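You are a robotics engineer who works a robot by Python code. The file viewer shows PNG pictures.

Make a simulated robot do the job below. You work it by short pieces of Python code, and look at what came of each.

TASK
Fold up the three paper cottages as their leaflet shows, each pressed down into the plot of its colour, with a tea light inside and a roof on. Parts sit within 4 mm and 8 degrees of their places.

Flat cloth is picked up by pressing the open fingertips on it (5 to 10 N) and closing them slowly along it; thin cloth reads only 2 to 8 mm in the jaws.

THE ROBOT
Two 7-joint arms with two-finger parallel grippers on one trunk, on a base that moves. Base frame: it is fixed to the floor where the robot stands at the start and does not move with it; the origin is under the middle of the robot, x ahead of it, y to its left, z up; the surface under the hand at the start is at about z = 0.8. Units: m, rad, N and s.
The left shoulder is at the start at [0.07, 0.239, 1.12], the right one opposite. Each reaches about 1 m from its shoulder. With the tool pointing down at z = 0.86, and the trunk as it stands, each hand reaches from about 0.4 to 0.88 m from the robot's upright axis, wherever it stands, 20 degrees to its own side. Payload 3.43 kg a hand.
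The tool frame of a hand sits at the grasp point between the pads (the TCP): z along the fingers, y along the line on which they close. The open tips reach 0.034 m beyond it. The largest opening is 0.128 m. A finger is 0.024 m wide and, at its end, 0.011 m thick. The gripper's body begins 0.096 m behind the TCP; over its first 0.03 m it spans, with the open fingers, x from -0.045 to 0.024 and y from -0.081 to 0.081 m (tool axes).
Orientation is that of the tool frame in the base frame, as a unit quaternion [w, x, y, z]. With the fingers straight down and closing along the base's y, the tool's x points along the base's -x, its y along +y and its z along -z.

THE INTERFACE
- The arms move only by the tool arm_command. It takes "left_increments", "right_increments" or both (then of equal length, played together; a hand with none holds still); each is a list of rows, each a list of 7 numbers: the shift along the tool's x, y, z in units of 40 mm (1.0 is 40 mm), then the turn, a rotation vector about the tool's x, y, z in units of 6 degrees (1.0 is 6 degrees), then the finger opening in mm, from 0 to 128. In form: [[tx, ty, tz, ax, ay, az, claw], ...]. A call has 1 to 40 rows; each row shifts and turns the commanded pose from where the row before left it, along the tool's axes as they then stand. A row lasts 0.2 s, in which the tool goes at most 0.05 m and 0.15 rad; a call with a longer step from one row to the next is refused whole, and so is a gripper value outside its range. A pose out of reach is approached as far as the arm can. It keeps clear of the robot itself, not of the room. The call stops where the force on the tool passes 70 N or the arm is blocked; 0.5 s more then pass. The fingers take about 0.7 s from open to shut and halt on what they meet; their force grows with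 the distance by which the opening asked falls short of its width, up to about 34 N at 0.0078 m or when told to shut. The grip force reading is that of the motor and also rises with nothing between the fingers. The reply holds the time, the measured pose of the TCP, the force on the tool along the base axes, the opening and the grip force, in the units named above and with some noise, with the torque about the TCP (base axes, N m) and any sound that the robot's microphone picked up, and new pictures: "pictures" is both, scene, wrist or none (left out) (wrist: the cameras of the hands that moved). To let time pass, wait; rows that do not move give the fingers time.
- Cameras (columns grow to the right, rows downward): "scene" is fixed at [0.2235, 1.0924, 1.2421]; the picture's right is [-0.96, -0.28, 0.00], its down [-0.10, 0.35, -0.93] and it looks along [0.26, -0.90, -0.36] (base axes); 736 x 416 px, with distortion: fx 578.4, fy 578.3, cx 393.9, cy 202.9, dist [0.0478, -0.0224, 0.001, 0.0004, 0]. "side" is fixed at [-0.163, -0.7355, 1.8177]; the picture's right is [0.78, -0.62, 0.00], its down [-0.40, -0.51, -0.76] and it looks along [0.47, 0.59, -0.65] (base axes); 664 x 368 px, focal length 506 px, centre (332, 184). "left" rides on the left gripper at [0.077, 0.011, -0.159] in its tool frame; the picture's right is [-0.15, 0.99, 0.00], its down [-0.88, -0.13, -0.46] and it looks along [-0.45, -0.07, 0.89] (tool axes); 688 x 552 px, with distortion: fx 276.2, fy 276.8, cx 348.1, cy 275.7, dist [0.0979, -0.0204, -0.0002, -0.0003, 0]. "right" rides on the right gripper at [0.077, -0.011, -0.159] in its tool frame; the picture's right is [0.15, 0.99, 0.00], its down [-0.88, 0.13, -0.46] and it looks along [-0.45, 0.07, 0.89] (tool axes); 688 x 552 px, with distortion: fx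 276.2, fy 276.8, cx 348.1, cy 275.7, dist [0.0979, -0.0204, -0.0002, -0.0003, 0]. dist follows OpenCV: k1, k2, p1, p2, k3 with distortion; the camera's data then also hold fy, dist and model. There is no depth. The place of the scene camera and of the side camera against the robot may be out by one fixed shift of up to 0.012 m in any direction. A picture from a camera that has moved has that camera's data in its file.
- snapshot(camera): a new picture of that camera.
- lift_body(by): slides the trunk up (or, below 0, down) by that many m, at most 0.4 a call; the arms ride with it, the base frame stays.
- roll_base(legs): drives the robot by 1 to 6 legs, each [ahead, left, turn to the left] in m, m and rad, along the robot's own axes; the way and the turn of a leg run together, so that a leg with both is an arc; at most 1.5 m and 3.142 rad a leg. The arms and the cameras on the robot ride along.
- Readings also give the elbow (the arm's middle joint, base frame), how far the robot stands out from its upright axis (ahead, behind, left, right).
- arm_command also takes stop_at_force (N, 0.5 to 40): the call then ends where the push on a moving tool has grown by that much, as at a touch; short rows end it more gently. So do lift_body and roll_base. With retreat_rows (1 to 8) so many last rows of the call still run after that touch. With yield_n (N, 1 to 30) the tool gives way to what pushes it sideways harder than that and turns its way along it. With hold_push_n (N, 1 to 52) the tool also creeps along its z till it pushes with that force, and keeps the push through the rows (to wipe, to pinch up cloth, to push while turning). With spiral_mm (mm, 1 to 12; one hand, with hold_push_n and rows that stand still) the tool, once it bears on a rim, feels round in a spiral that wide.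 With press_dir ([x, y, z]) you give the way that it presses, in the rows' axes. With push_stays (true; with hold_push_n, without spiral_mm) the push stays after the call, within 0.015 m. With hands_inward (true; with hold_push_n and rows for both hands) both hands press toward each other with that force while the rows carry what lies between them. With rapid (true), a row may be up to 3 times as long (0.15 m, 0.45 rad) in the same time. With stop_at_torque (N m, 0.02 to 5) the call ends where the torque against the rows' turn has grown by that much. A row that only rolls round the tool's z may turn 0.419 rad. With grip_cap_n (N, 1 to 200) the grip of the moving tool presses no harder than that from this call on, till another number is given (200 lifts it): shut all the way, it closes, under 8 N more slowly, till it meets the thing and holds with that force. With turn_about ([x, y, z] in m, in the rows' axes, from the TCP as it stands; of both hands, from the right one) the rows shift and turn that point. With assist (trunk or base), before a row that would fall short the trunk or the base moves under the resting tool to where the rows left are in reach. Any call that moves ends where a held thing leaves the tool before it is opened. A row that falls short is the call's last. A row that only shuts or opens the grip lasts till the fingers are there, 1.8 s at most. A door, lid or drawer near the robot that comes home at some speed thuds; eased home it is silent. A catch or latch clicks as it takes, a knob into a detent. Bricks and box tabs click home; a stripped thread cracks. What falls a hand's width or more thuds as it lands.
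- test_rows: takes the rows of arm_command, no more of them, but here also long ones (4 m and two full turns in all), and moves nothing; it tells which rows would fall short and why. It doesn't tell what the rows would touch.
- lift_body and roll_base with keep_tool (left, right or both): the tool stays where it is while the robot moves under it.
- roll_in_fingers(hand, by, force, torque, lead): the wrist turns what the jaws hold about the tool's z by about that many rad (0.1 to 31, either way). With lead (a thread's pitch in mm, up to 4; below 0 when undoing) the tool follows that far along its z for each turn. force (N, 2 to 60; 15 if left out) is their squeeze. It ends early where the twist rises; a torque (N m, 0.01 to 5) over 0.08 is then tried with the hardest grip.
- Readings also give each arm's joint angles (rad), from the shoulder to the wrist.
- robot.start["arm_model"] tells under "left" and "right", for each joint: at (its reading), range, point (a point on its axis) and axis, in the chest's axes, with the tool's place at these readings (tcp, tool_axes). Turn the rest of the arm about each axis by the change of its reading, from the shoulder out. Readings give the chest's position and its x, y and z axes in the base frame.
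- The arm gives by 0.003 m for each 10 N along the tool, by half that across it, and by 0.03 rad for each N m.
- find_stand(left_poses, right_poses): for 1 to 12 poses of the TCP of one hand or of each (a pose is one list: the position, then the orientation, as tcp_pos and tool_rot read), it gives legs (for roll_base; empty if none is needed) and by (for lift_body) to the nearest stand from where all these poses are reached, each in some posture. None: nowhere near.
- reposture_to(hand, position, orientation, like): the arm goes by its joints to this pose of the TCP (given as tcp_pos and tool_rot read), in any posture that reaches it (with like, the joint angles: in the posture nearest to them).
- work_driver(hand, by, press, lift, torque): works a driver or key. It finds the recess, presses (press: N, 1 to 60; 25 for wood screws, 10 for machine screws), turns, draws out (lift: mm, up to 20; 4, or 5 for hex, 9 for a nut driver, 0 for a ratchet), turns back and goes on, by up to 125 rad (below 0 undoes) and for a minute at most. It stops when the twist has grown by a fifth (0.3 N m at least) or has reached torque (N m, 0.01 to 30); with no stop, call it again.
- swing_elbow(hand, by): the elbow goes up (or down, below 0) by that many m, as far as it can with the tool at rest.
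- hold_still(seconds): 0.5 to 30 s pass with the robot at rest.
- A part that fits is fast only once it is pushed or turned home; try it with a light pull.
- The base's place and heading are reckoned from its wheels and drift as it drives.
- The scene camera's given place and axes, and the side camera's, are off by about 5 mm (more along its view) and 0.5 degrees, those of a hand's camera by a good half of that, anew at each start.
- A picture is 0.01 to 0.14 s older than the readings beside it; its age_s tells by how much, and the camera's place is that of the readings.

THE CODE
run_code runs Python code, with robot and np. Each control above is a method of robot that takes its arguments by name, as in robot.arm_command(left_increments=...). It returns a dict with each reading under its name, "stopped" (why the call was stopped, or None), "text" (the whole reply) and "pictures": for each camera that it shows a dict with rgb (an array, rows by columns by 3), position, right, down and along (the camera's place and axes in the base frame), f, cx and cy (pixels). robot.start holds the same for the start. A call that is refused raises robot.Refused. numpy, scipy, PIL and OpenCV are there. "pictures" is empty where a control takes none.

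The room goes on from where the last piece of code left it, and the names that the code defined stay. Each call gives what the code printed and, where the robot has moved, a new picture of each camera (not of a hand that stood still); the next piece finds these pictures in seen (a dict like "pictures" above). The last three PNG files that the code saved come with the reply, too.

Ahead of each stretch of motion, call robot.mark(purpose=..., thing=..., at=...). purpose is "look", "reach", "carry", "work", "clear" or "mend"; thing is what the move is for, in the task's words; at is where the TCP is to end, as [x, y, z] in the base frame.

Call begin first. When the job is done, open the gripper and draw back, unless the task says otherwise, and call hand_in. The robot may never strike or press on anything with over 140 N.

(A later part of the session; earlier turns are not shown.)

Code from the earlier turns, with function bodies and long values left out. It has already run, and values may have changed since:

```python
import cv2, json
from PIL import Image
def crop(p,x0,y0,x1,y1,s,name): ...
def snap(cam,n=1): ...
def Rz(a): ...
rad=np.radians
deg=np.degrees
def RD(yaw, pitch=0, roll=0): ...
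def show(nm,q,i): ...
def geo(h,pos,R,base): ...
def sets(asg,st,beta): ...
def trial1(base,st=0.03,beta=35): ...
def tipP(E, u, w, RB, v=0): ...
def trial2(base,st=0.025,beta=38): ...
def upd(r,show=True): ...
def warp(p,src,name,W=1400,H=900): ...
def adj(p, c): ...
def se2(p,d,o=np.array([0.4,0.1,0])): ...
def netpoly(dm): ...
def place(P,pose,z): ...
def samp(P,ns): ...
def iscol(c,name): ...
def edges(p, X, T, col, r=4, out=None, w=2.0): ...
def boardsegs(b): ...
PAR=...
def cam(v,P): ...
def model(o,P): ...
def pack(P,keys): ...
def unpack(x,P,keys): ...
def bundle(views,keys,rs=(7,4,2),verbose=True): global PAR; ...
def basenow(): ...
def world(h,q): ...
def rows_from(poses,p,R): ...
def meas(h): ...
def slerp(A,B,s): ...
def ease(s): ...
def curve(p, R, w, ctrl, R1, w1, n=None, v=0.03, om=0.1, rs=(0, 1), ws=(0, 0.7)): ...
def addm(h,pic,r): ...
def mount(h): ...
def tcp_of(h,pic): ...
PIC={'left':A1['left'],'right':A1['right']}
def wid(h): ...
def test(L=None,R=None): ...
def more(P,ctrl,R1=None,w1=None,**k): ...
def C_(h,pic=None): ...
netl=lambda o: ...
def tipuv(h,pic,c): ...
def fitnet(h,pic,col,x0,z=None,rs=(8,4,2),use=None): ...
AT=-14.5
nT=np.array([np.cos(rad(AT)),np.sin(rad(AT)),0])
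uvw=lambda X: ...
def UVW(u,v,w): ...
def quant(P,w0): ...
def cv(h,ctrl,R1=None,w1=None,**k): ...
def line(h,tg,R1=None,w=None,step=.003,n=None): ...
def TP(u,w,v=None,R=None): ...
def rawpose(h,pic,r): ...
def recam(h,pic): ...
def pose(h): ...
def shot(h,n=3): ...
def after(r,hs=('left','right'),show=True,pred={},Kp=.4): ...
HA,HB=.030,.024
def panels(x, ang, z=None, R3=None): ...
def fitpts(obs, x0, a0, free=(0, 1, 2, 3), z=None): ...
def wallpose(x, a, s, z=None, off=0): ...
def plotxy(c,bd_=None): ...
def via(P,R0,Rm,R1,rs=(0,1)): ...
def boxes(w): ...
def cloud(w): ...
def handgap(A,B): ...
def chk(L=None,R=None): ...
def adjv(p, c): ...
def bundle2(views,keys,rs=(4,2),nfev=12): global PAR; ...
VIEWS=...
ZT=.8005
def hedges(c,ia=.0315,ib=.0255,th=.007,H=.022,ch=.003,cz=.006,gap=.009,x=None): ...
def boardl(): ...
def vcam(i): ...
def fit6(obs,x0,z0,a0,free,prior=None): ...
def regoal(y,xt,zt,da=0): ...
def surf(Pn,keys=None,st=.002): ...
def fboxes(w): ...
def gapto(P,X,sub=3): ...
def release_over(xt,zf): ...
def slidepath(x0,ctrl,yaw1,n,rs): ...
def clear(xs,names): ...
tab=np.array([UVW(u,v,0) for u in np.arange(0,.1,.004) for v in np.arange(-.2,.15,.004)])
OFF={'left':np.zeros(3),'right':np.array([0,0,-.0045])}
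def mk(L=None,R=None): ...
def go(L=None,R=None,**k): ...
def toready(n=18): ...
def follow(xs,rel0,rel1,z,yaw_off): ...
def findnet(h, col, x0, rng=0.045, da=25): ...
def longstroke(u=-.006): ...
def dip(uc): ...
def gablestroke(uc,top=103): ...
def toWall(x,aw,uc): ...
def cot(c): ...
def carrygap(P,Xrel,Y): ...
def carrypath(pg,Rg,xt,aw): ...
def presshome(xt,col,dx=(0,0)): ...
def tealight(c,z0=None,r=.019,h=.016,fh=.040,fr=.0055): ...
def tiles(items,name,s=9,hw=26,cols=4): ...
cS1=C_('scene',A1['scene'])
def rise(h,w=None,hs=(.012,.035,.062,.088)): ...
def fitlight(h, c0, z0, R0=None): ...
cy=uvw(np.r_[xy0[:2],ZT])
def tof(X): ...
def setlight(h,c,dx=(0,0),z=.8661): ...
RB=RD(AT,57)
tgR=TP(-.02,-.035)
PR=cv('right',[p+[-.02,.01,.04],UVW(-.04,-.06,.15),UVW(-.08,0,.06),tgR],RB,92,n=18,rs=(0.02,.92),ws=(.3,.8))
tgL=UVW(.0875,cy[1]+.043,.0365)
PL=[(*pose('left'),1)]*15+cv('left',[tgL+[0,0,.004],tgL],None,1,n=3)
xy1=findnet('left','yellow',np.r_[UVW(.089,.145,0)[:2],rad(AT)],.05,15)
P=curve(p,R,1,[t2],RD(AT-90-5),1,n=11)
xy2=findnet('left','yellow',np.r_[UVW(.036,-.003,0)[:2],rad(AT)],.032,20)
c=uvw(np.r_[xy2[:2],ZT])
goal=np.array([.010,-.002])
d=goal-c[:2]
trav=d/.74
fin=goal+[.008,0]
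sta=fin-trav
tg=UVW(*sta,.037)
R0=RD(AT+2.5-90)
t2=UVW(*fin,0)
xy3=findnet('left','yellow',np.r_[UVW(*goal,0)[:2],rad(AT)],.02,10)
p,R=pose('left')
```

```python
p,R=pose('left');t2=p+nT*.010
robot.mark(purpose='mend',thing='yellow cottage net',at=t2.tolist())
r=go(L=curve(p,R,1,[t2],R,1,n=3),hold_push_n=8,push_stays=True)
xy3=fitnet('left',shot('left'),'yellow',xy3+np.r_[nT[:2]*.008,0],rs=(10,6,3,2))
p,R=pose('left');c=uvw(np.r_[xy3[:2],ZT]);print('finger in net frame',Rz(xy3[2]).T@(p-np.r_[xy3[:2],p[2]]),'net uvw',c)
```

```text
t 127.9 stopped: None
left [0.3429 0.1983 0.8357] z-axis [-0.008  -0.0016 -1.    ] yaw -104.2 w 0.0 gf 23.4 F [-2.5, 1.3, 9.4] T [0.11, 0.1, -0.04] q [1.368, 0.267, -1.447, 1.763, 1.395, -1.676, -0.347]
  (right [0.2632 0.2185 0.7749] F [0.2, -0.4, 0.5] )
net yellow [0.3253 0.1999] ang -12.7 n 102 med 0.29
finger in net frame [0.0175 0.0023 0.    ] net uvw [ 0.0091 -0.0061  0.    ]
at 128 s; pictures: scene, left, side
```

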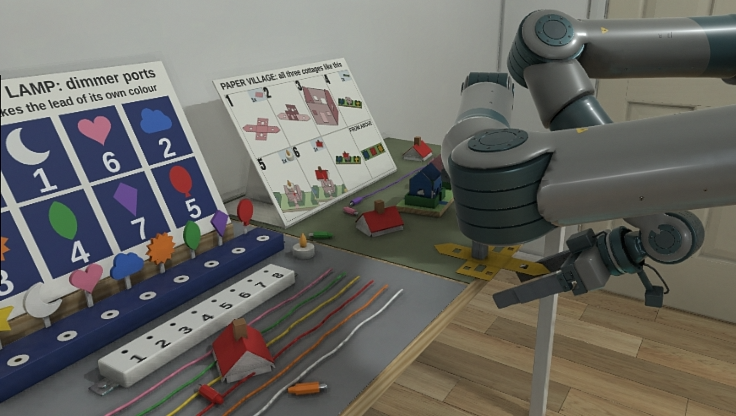

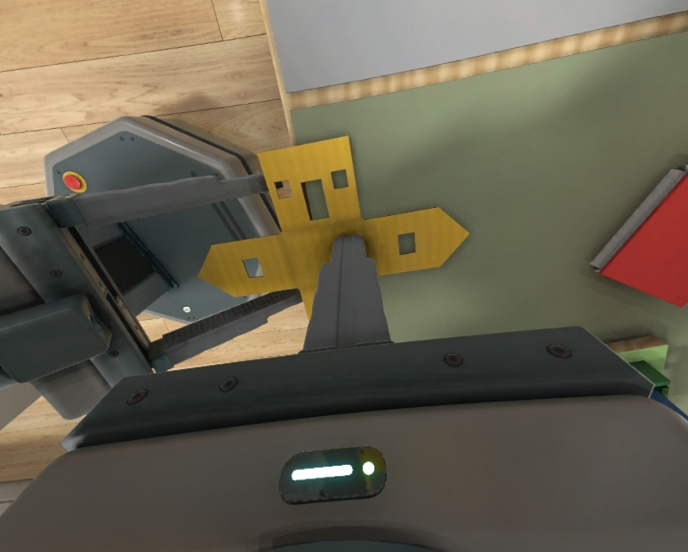

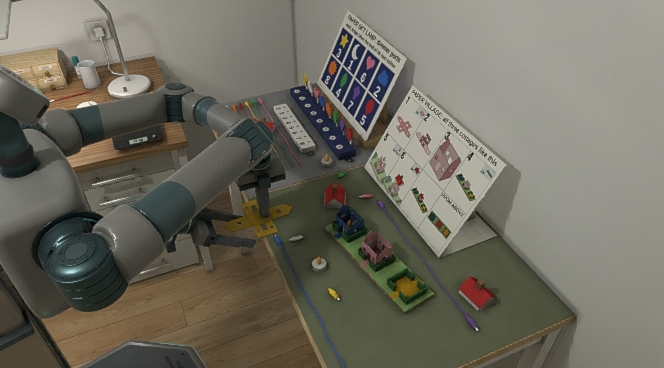

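```python
v0=c[1]+.0024-.0007;RB=RD(deg(xy3[2]),57);uc=c[0]-HA
P=cv('right',[TP(-.008,-.028),TP(-.0065,-.016)],RB,92,n=3)+[(TP(-.0065,w),RB,o) for w,o in((-.009,92),(-.002,92),(.005,92),(.012,92),(.019,86),(.026,78),(.033,69),(.039,60),(.043,51),(.044,44))]
chk(R=P+dip(uc)+gablestroke(uc,105))
robot.mark(purpose='work',thing='fold up the yellow cottage long walls',at=P[-1][0].tolist())
r=go(R=P)
crop(shot('left'),180,100,500,360,4,'a.png');crop(PIC['right'],220,130,480,370,4,'b.png')
```

```text
n 32 hand gap mm [50, 43, 40, 37, 36, 36, 36, 33, 29, 26, 22, 19, 17, 26, 39, 46, 52, 60, 68, 71, 69, 69, 67, 64, 65, 62, 56, 47, 38, 30, 24, 19]
right max step 0.020 turn 0.014 lowest -0.057
test: every row is in reach
t 131.1 stopped: None
  (left [0.3433 0.1983 0.8353] F [0.0, 0.0, 7.9] )
right [0.2764 0.2131 0.8529] z-axis [ 0.8196 -0.1823 -0.5432] yaw -12.6 w 43.1 gf 0.5 F [-0.1, -0.3, 1.0] T [0.02, -0.03, -0.04] q [1.822, -0.222, -2.246, 2.285, -2.227, 1.817, -0.291]
at 131 s; pictures: scene, right, side, a.png, b.png
```

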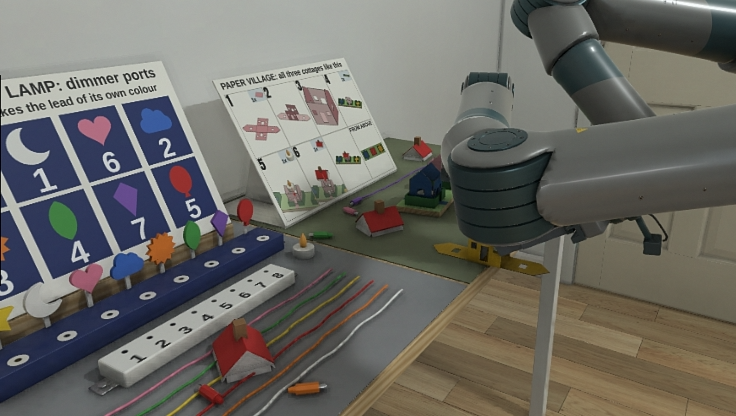

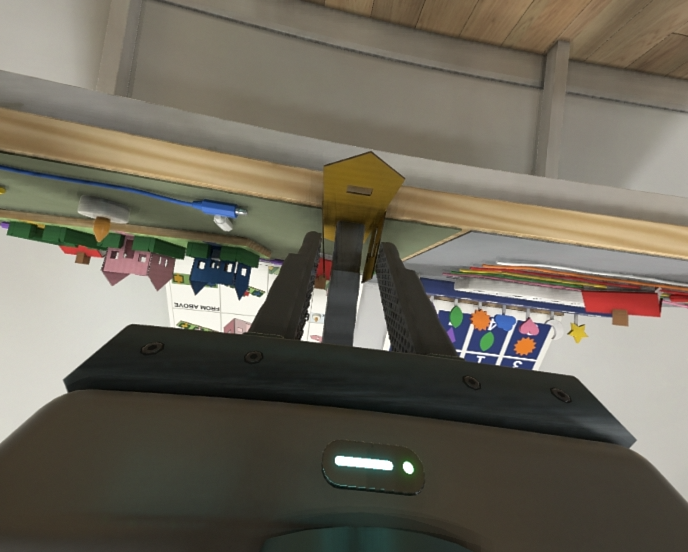

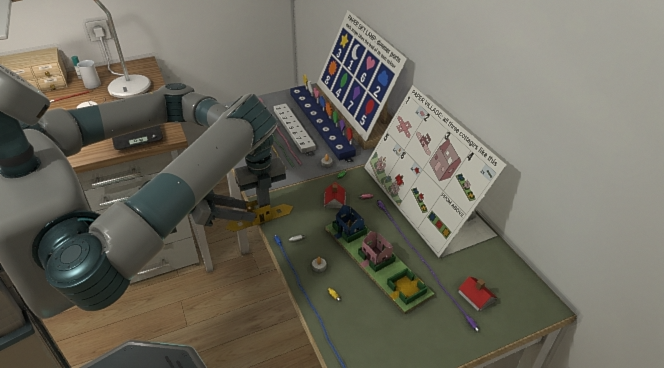

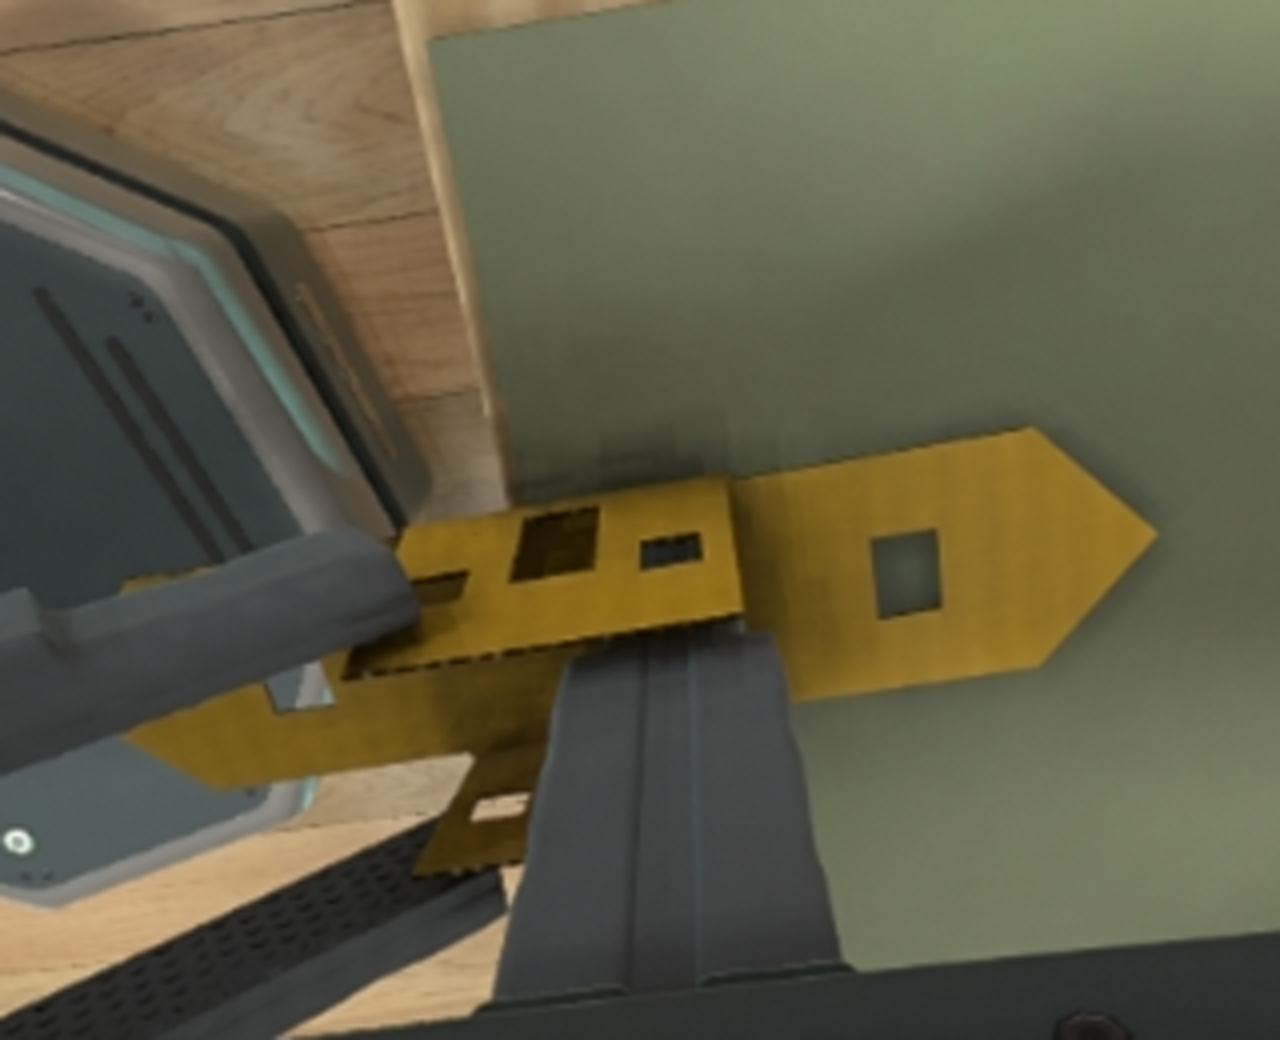

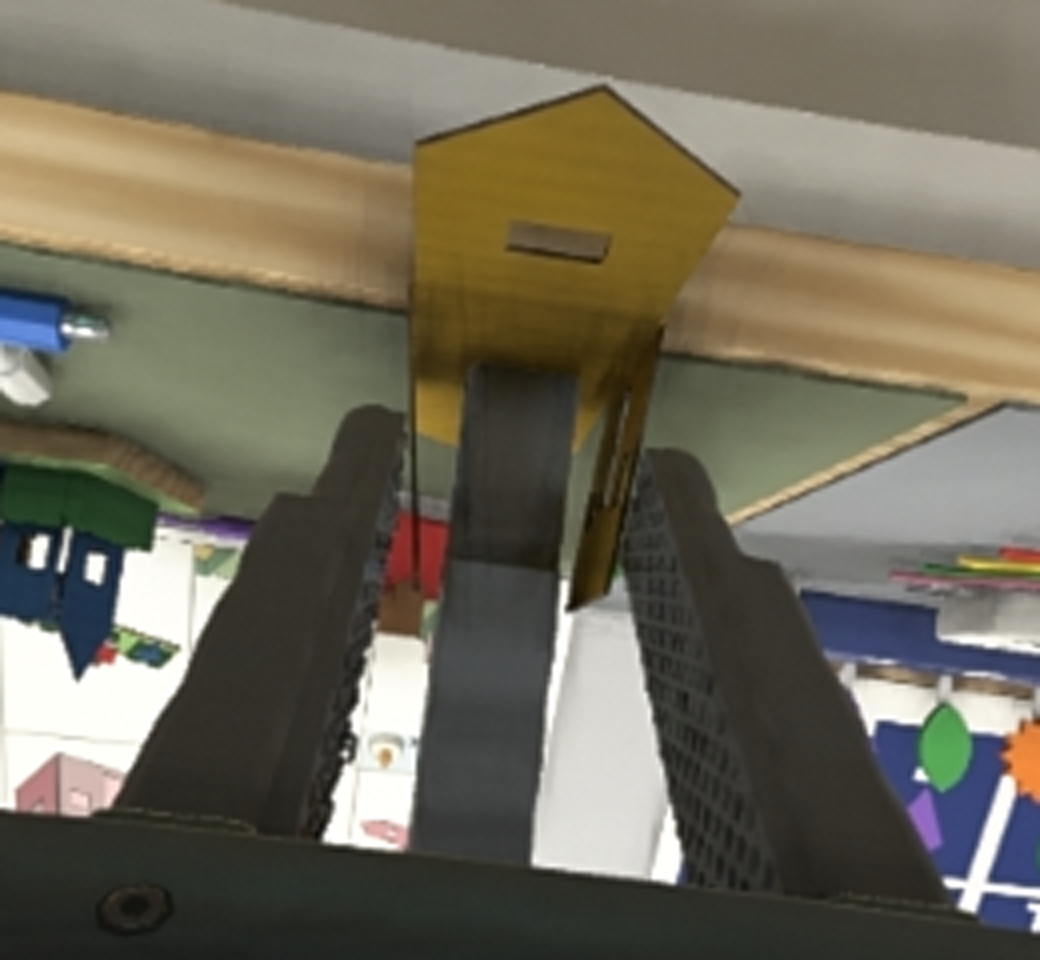

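```python
P=dip(uc)+gablestroke(uc,105)
robot.mark(purpose='work',thing='fold up the yellow cottage gable',at=P[-1][0].tolist())
r=go(R=P)
crop(shot('left'),180,100,500,360,4,'a.png');crop(PIC['right'],220,150,480,370,5,'b.png')
```

```text
t 135.9 stopped: None
  (left [0.3436 0.1983 0.835 ] F [-1.0, -0.2, 8.8] )
right [0.2708 0.2147 0.8448] z-axis [ 0.8177 -0.1843 -0.5454] yaw -12.7 w 4.4 gf 0.1 F [0.3, -0.5, 0.1] T [-0.02, 0.02, 0.03] q [1.803, -0.236, -2.25, 2.279, -2.222, 1.829, -0.288]
at 136 s; pictures: scene, right, side, a.png, b.png
```

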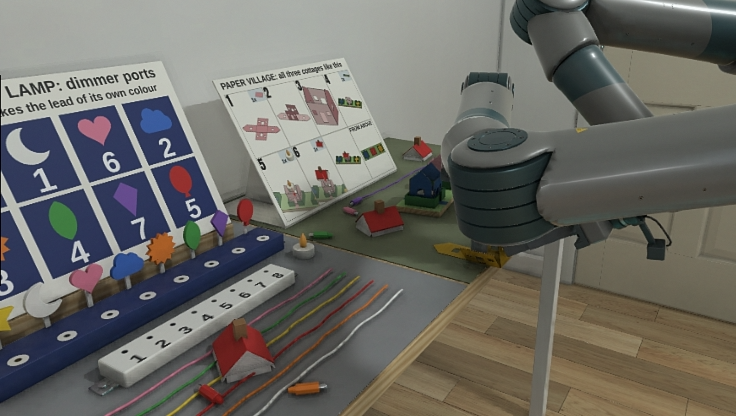

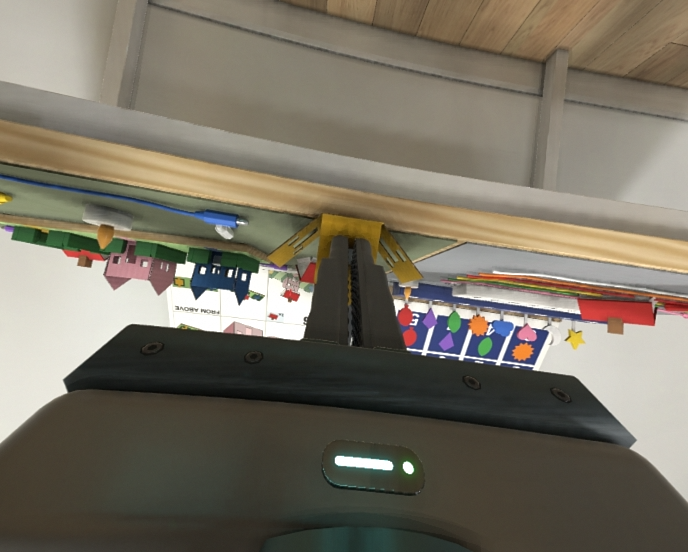

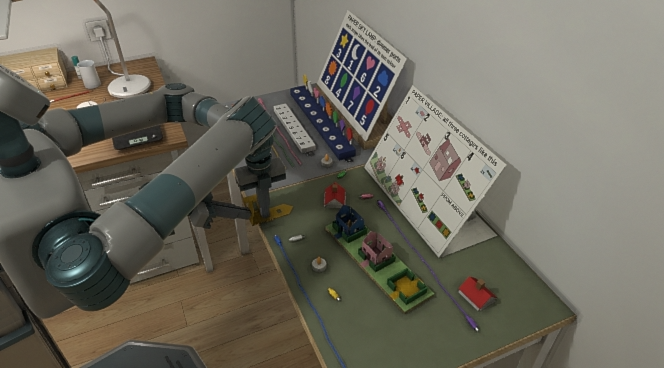

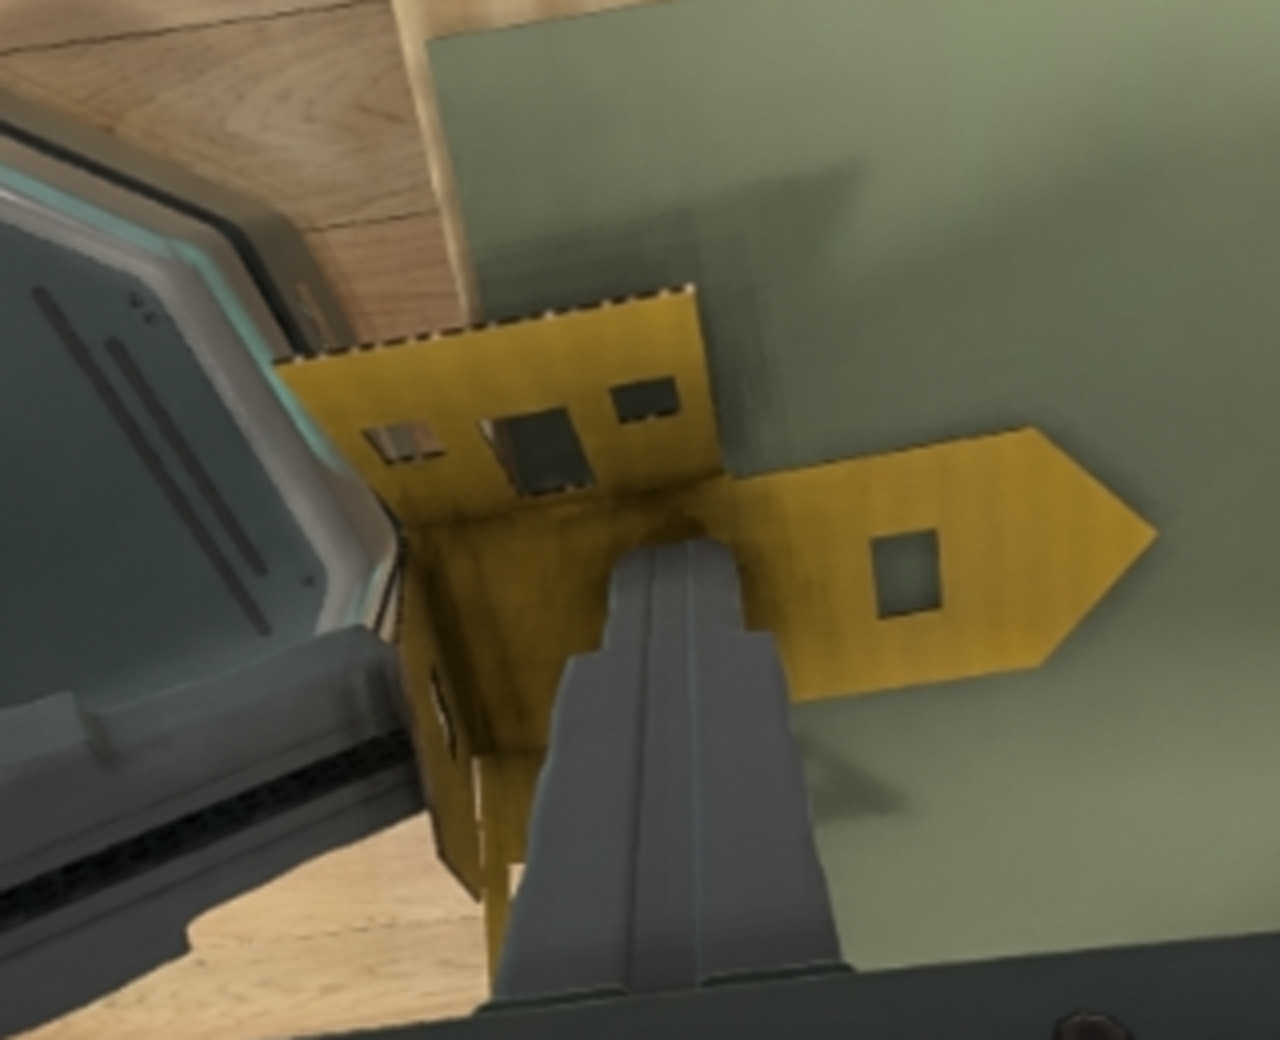

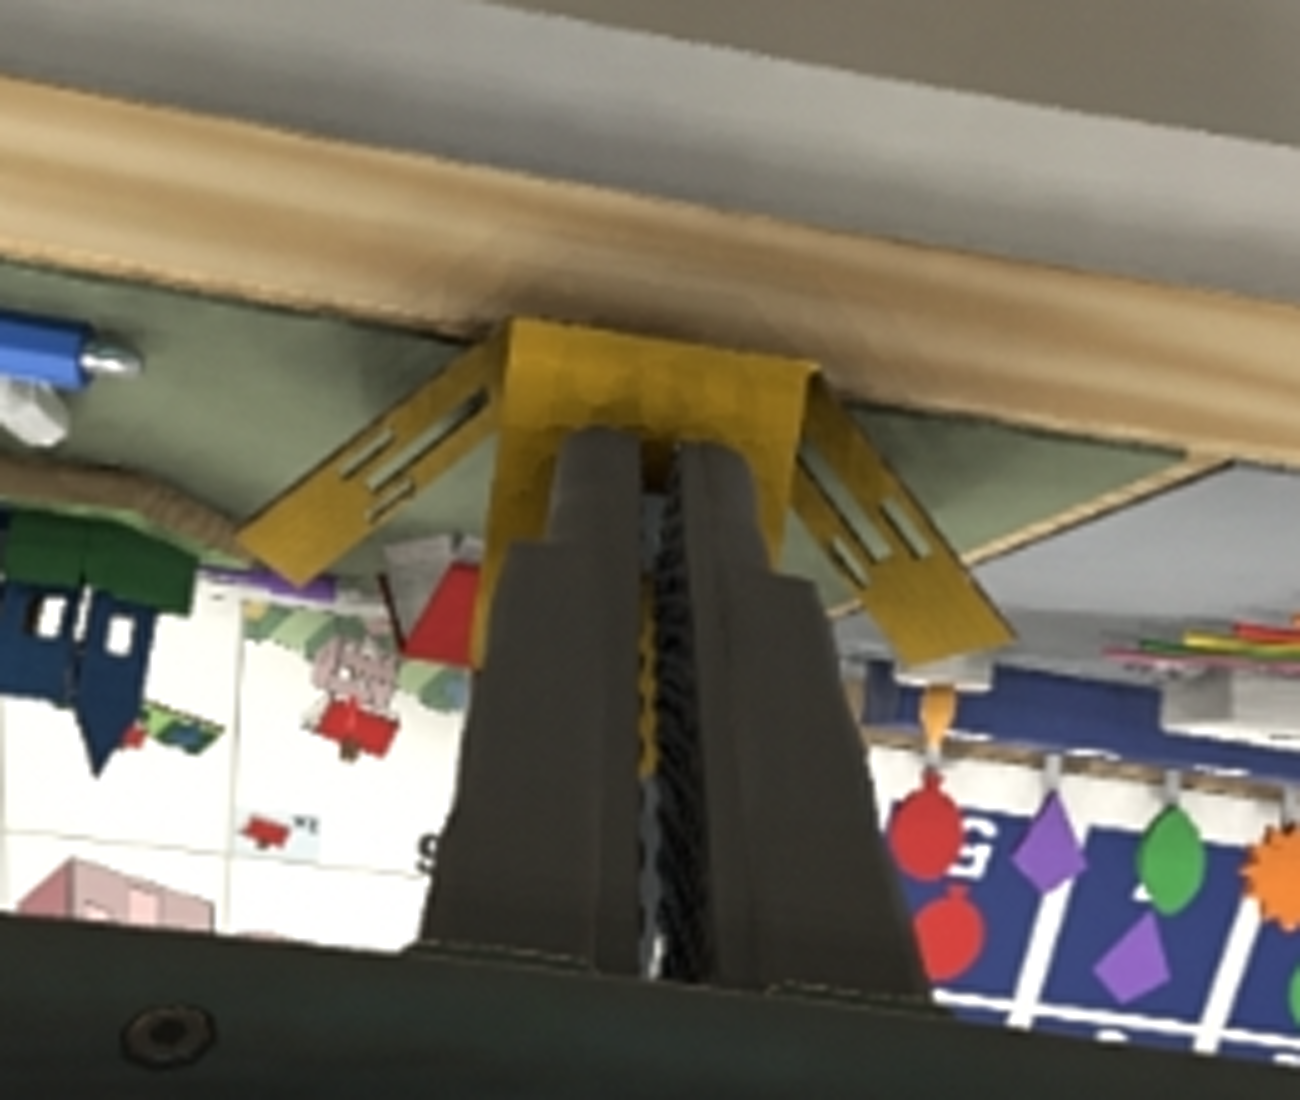

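```python
def mosaic(items,name):
    ims=[]
    for p,box,s in items:
        x0,y0,x1,y1=box;ims.append(cv2.resize(p['rgb'][y0:y1,x0:x1],None,fx=s,fy=s,interpolation=cv2.INTER_CUBIC))
    H=max(i.shape[0] for i in ims);ims=[np.pad(i,((0,H-i.shape[0]),(0,0),(0,0))) for i in ims];Image.fromarray(np.hstack(ims)).save(name)
mosaic([(vcam(10),(480,110,630,250),5),(cS1,(345,190,415,245),10)],'a.png')
mosaic([(vcam(8),(445,230,600,340),5),(vcam(12),(335,0,460,120),6)],'b.png')
mosaic([(vcam(1),(365,220,430,285),10),(cS1,(205,310,285,390),9)],'c.png')
```

```text
at 136 s; pictures: a.png, b.png, c.png
```

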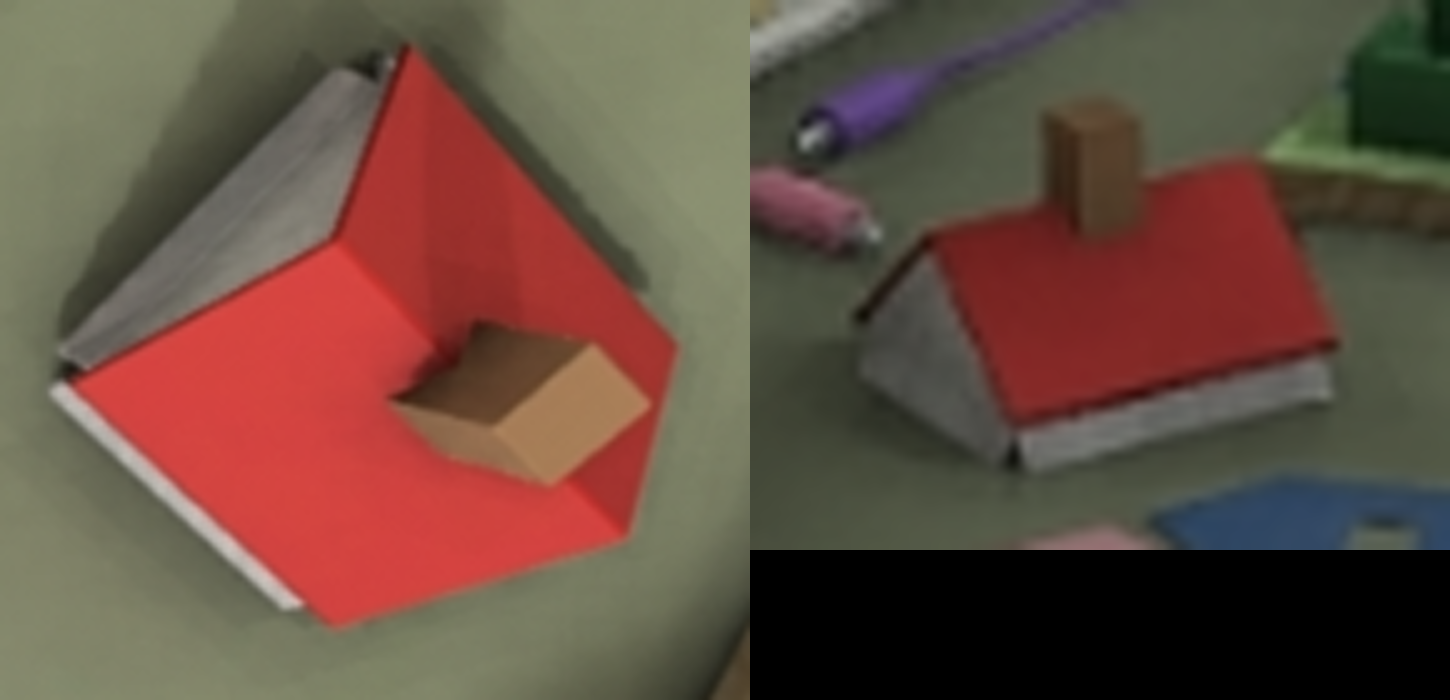

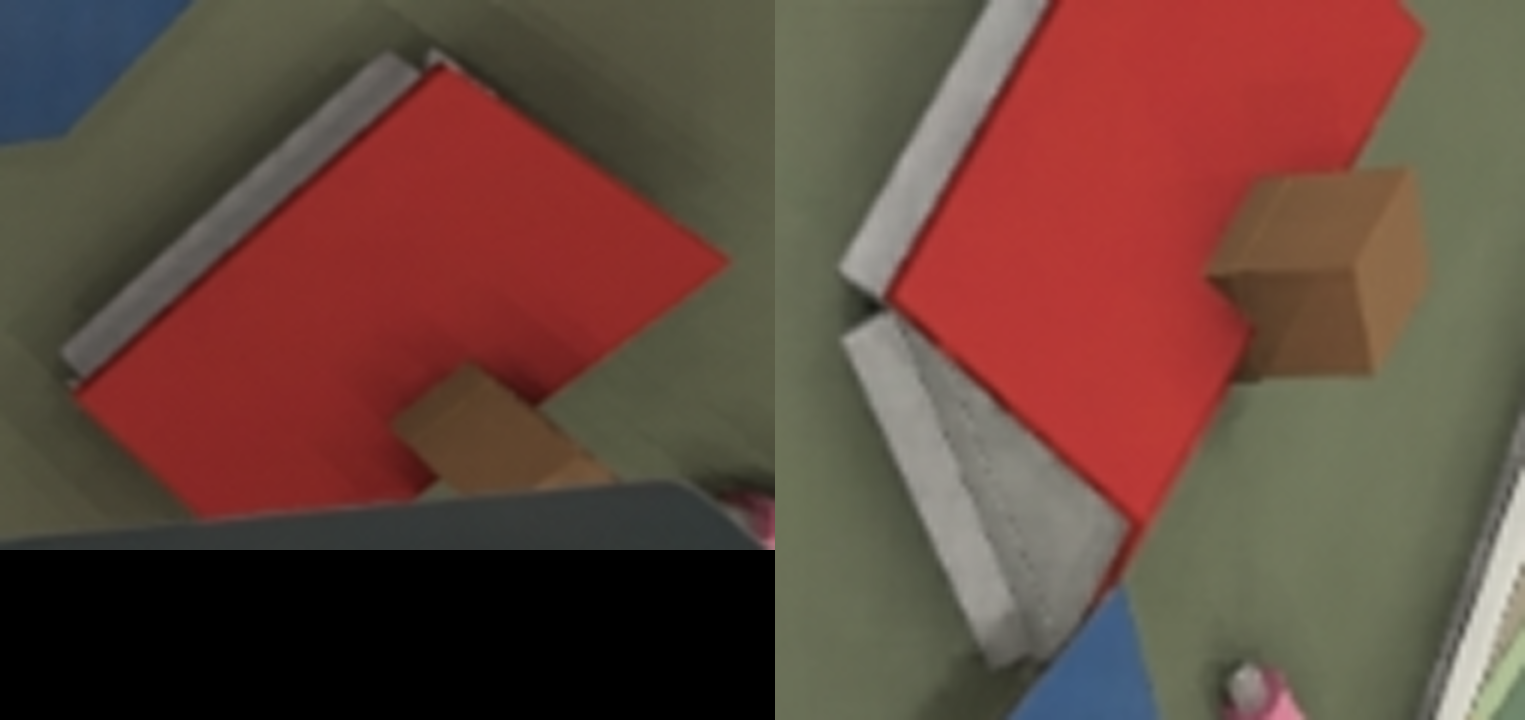

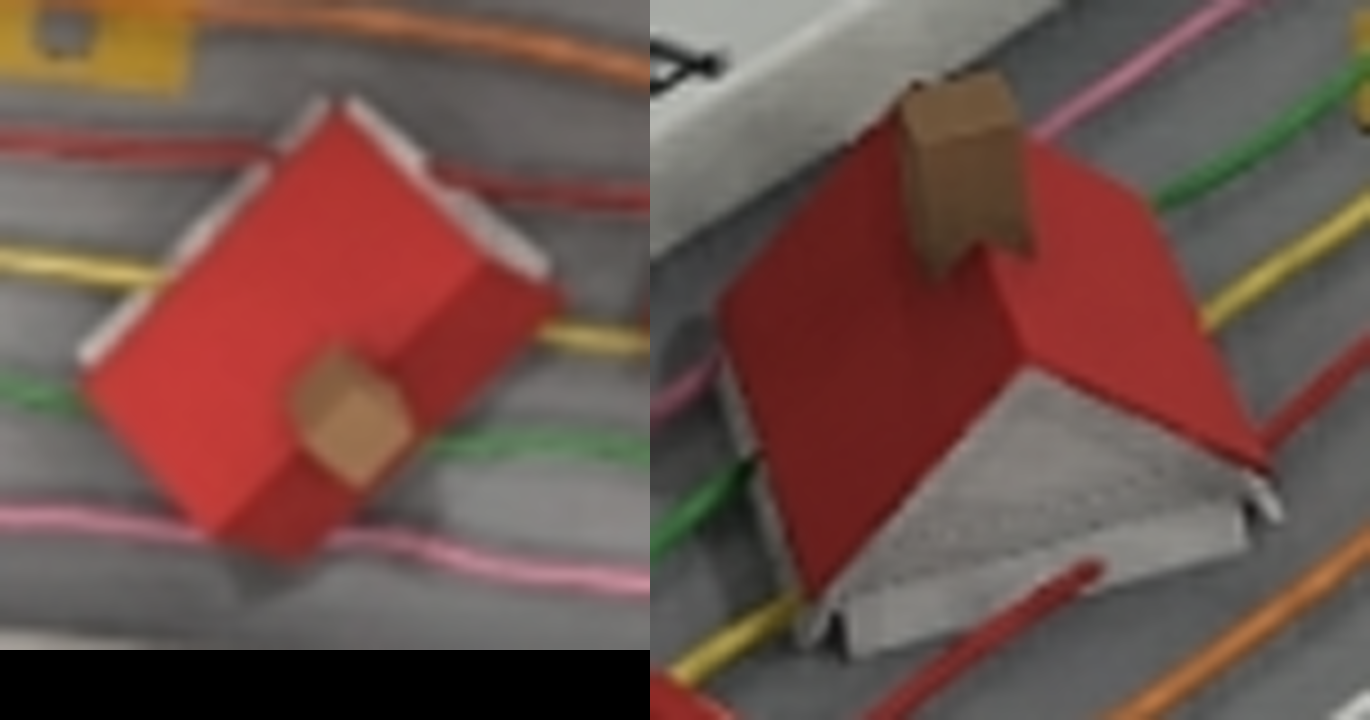

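```python
import inspect
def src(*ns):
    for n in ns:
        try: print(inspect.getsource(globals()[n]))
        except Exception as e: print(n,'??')
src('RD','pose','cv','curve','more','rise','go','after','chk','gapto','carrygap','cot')
```

```text
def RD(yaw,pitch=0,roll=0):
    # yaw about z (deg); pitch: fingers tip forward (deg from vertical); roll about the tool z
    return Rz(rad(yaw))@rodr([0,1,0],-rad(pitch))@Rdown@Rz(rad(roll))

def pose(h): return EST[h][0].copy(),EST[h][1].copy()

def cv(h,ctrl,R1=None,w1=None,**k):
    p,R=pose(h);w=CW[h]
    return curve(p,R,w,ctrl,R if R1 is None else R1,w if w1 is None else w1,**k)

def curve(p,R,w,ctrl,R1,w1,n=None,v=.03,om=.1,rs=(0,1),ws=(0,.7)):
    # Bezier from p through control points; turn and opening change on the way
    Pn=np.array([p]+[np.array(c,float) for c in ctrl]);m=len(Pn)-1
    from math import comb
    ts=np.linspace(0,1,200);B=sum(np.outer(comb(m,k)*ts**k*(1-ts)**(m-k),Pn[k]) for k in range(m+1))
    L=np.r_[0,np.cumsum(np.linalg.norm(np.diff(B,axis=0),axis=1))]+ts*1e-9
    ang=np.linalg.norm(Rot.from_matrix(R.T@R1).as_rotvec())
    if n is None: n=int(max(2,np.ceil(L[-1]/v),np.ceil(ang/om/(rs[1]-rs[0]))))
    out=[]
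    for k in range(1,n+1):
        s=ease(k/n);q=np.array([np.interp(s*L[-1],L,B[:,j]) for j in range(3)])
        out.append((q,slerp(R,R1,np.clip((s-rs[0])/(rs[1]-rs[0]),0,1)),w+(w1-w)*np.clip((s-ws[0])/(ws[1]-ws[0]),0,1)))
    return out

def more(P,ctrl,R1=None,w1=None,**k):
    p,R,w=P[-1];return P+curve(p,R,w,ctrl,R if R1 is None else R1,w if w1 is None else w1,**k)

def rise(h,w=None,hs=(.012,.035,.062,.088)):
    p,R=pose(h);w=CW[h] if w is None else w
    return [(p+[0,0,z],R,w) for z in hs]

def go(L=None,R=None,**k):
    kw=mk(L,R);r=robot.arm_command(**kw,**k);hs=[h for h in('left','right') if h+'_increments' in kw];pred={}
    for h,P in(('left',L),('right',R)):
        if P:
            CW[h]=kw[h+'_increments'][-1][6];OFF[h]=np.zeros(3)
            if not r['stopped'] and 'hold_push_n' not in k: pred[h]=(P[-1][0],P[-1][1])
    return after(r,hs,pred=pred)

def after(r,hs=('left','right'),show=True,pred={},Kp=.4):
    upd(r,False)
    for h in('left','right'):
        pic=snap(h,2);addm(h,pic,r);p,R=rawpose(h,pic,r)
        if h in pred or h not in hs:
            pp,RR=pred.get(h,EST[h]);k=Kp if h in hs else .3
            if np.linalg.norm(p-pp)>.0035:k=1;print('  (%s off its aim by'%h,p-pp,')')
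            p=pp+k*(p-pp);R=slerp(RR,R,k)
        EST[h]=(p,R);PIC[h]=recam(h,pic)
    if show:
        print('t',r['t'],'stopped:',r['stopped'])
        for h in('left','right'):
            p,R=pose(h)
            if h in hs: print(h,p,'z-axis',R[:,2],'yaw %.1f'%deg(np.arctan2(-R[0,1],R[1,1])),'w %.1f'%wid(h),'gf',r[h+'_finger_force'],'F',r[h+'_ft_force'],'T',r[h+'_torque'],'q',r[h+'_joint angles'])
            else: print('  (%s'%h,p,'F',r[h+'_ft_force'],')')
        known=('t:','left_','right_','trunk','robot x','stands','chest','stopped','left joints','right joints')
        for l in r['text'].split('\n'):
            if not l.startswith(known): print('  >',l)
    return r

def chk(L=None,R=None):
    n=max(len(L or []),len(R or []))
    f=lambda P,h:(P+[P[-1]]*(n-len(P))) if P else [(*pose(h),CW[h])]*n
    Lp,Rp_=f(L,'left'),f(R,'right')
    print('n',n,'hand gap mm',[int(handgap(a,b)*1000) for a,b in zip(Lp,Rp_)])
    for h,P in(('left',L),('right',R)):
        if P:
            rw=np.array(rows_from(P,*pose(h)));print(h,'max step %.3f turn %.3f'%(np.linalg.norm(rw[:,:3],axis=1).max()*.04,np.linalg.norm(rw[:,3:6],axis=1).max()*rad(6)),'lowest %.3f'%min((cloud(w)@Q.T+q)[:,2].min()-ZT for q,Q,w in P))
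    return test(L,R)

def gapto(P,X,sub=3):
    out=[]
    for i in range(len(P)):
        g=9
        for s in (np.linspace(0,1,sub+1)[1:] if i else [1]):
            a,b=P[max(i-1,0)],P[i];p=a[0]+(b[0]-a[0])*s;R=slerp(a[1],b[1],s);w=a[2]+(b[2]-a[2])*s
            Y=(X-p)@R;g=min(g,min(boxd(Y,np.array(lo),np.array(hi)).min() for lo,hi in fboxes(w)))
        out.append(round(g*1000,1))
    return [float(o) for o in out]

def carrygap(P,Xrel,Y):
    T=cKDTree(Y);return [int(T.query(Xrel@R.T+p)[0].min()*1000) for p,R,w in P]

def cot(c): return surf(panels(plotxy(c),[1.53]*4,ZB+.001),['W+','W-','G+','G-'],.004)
at 136 s; pictures: none, as the robot has not moved
```

```python
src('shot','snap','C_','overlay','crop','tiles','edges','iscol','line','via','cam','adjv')
for k in ['x','xy3','uc','v0','ak','park','CW','OFF','HA','HB','ZT','ZB']:
    print(k,globals().get(k))
print(PAR)
print(pose('left'),pose('right'))
```

```text
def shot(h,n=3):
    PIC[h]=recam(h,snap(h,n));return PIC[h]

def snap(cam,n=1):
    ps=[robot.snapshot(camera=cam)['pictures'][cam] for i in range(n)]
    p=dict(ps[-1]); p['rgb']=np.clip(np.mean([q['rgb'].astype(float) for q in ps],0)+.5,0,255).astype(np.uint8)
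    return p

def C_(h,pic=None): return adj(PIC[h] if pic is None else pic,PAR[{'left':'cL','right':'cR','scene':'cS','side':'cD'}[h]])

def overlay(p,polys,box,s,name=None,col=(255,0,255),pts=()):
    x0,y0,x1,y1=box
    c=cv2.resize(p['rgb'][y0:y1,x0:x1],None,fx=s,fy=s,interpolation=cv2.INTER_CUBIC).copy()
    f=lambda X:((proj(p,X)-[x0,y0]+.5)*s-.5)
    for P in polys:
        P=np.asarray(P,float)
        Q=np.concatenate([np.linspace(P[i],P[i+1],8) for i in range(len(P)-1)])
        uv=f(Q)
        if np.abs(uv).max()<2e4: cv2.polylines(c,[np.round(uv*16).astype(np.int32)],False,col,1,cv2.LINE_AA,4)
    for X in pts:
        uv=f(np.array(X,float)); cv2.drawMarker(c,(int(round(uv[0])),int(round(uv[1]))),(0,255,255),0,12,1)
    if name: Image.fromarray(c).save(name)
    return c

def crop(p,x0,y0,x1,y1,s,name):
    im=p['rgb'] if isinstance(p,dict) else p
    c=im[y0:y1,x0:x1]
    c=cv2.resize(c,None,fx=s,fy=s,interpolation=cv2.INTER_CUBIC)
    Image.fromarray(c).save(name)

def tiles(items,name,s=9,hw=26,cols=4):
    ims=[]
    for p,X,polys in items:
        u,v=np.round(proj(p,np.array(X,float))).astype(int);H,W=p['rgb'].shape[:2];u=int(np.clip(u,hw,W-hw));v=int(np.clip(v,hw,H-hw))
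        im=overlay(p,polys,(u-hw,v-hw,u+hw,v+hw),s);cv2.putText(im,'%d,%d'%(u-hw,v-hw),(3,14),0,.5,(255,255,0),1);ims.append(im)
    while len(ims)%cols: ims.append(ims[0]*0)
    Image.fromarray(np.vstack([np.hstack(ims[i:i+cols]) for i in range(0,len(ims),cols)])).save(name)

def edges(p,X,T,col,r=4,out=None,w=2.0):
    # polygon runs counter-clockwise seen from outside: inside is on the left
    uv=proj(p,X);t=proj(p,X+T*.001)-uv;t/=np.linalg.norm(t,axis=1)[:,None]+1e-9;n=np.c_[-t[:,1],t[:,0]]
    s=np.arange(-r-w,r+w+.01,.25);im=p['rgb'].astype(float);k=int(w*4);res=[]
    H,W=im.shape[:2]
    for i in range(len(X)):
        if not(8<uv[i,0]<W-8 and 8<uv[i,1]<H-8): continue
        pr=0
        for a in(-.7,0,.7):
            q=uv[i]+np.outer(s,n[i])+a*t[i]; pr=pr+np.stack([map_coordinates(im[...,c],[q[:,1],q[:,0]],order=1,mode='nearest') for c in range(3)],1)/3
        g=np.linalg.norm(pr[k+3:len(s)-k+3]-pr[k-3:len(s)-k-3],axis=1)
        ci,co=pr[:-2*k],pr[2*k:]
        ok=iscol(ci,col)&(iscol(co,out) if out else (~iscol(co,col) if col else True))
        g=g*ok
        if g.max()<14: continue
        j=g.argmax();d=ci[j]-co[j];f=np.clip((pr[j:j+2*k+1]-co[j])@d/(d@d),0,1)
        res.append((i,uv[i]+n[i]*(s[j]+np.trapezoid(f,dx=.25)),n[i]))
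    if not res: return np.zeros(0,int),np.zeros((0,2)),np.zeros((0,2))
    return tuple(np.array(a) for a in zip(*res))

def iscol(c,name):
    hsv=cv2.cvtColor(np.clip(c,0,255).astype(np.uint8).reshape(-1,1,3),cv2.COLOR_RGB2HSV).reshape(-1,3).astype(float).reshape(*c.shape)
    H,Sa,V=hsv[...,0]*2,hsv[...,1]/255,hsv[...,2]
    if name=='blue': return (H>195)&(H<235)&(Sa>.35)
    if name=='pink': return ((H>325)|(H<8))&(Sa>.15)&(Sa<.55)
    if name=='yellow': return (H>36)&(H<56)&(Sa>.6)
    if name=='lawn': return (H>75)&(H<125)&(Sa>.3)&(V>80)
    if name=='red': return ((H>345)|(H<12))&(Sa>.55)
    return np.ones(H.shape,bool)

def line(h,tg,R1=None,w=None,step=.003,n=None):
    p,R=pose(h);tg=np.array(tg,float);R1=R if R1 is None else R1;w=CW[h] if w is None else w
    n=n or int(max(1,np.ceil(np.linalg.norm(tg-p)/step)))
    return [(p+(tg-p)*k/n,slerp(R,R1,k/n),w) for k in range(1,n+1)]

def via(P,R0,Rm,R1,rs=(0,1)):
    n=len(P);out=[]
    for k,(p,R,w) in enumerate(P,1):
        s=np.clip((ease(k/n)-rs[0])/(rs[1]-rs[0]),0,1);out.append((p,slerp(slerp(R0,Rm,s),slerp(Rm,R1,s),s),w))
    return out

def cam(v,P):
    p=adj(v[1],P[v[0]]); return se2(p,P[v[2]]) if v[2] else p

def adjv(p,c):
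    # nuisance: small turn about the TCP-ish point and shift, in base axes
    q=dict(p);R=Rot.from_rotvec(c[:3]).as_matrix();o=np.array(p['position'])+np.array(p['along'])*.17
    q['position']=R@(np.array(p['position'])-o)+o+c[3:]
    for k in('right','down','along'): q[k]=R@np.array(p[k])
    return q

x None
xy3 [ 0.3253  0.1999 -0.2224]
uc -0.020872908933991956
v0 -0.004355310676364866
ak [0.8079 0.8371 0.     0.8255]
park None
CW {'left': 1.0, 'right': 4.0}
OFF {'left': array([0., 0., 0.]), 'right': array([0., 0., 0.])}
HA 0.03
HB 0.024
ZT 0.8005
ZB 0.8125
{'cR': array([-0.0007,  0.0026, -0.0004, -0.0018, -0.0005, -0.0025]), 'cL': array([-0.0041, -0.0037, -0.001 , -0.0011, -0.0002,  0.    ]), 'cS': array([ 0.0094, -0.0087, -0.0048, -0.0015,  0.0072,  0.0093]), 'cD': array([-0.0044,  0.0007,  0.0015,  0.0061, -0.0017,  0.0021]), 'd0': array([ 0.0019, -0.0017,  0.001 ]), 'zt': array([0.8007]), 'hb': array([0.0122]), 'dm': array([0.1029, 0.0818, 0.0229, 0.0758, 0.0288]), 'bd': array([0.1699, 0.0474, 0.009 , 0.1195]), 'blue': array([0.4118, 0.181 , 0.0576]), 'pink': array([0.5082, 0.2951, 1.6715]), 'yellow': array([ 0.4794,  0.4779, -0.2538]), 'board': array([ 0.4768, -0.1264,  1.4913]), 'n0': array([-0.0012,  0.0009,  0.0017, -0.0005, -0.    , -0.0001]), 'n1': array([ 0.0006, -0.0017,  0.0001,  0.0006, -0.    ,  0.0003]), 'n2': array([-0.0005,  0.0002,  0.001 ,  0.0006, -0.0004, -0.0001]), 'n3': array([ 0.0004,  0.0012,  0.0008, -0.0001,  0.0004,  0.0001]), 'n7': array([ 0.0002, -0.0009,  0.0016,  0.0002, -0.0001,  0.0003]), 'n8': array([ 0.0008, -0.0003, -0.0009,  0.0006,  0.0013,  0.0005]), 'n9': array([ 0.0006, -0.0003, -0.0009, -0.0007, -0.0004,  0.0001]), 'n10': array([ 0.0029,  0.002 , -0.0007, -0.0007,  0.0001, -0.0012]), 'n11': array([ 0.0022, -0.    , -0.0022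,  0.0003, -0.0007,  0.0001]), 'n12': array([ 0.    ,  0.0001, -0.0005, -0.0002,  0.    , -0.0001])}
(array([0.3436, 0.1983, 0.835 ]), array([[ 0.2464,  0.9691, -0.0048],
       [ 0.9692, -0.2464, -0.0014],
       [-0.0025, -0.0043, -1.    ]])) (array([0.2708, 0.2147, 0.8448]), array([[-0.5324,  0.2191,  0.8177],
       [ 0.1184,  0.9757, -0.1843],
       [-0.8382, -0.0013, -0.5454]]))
at 136 s; pictures: none, as the robot has not moved
```

```python
pS=C_('scene',snap('scene',6));pD=C_('side',snap('side',6))
shot('left');shot('right')
crop(pS,100,100,600,416,2.4,'s.png')
crop(pD,150,60,560,368,2.6,'d.png')
mosaic([(PIC['left'],(0,0,688,552),1),(PIC['right'],(0,0,688,552),1)],'h.png')
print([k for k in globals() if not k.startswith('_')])
print(len(VIEWS),[(i,v[0],v[2],np.round(v[1]['position'],2)) for i,v in enumerate(VIEWS)])
```

```text
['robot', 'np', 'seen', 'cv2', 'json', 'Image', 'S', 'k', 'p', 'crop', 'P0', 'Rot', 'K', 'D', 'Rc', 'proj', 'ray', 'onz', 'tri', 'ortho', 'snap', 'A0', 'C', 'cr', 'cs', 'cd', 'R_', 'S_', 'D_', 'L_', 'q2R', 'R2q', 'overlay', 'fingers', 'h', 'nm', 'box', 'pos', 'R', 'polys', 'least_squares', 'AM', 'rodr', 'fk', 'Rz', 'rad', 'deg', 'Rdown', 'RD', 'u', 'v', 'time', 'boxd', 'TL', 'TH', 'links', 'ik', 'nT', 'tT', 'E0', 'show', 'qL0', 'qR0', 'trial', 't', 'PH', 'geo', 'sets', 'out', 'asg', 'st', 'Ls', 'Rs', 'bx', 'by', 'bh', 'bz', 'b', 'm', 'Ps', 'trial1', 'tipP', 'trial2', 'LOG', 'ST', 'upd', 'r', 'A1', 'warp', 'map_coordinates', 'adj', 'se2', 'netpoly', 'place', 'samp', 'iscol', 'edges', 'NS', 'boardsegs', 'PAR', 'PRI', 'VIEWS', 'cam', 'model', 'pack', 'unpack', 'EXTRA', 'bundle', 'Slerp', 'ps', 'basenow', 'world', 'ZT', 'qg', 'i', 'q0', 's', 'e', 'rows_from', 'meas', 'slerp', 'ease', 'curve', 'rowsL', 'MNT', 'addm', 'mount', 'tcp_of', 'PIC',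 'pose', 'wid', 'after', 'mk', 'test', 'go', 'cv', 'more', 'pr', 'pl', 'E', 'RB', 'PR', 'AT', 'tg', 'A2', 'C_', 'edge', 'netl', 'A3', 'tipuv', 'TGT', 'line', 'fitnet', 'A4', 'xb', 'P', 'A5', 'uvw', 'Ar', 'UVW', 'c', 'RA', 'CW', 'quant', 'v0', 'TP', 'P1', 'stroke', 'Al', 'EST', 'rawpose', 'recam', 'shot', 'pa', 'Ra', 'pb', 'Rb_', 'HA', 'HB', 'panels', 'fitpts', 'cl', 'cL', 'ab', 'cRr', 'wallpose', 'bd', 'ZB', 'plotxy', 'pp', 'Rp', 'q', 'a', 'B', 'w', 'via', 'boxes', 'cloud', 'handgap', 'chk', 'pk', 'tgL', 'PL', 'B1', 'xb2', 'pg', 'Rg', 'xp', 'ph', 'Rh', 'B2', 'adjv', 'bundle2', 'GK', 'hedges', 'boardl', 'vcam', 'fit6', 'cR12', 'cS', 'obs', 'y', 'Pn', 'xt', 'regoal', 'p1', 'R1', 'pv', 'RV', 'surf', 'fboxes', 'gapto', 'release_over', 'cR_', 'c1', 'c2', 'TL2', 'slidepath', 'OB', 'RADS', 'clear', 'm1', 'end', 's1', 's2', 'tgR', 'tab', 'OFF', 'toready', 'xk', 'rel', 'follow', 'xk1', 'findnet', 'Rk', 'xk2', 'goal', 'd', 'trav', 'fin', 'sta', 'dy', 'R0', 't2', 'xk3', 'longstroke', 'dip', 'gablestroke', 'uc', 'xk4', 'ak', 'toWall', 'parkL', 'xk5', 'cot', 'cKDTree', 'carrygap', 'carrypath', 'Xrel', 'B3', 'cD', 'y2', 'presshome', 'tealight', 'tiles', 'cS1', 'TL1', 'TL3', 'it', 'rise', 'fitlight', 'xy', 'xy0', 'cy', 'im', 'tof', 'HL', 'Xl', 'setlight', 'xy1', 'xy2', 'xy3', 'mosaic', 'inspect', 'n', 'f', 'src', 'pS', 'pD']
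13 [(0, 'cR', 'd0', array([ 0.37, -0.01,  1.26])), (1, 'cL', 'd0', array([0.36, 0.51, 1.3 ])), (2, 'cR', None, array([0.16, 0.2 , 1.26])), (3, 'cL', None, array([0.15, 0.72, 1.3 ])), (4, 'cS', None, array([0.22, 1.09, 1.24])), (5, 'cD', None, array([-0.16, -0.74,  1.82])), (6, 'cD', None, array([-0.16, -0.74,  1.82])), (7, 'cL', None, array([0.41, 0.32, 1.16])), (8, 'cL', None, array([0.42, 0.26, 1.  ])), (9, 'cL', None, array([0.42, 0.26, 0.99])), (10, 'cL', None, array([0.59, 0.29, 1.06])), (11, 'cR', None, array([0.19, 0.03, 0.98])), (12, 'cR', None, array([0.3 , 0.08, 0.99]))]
at 136 s; pictures: s.png, d.png, h.png
```

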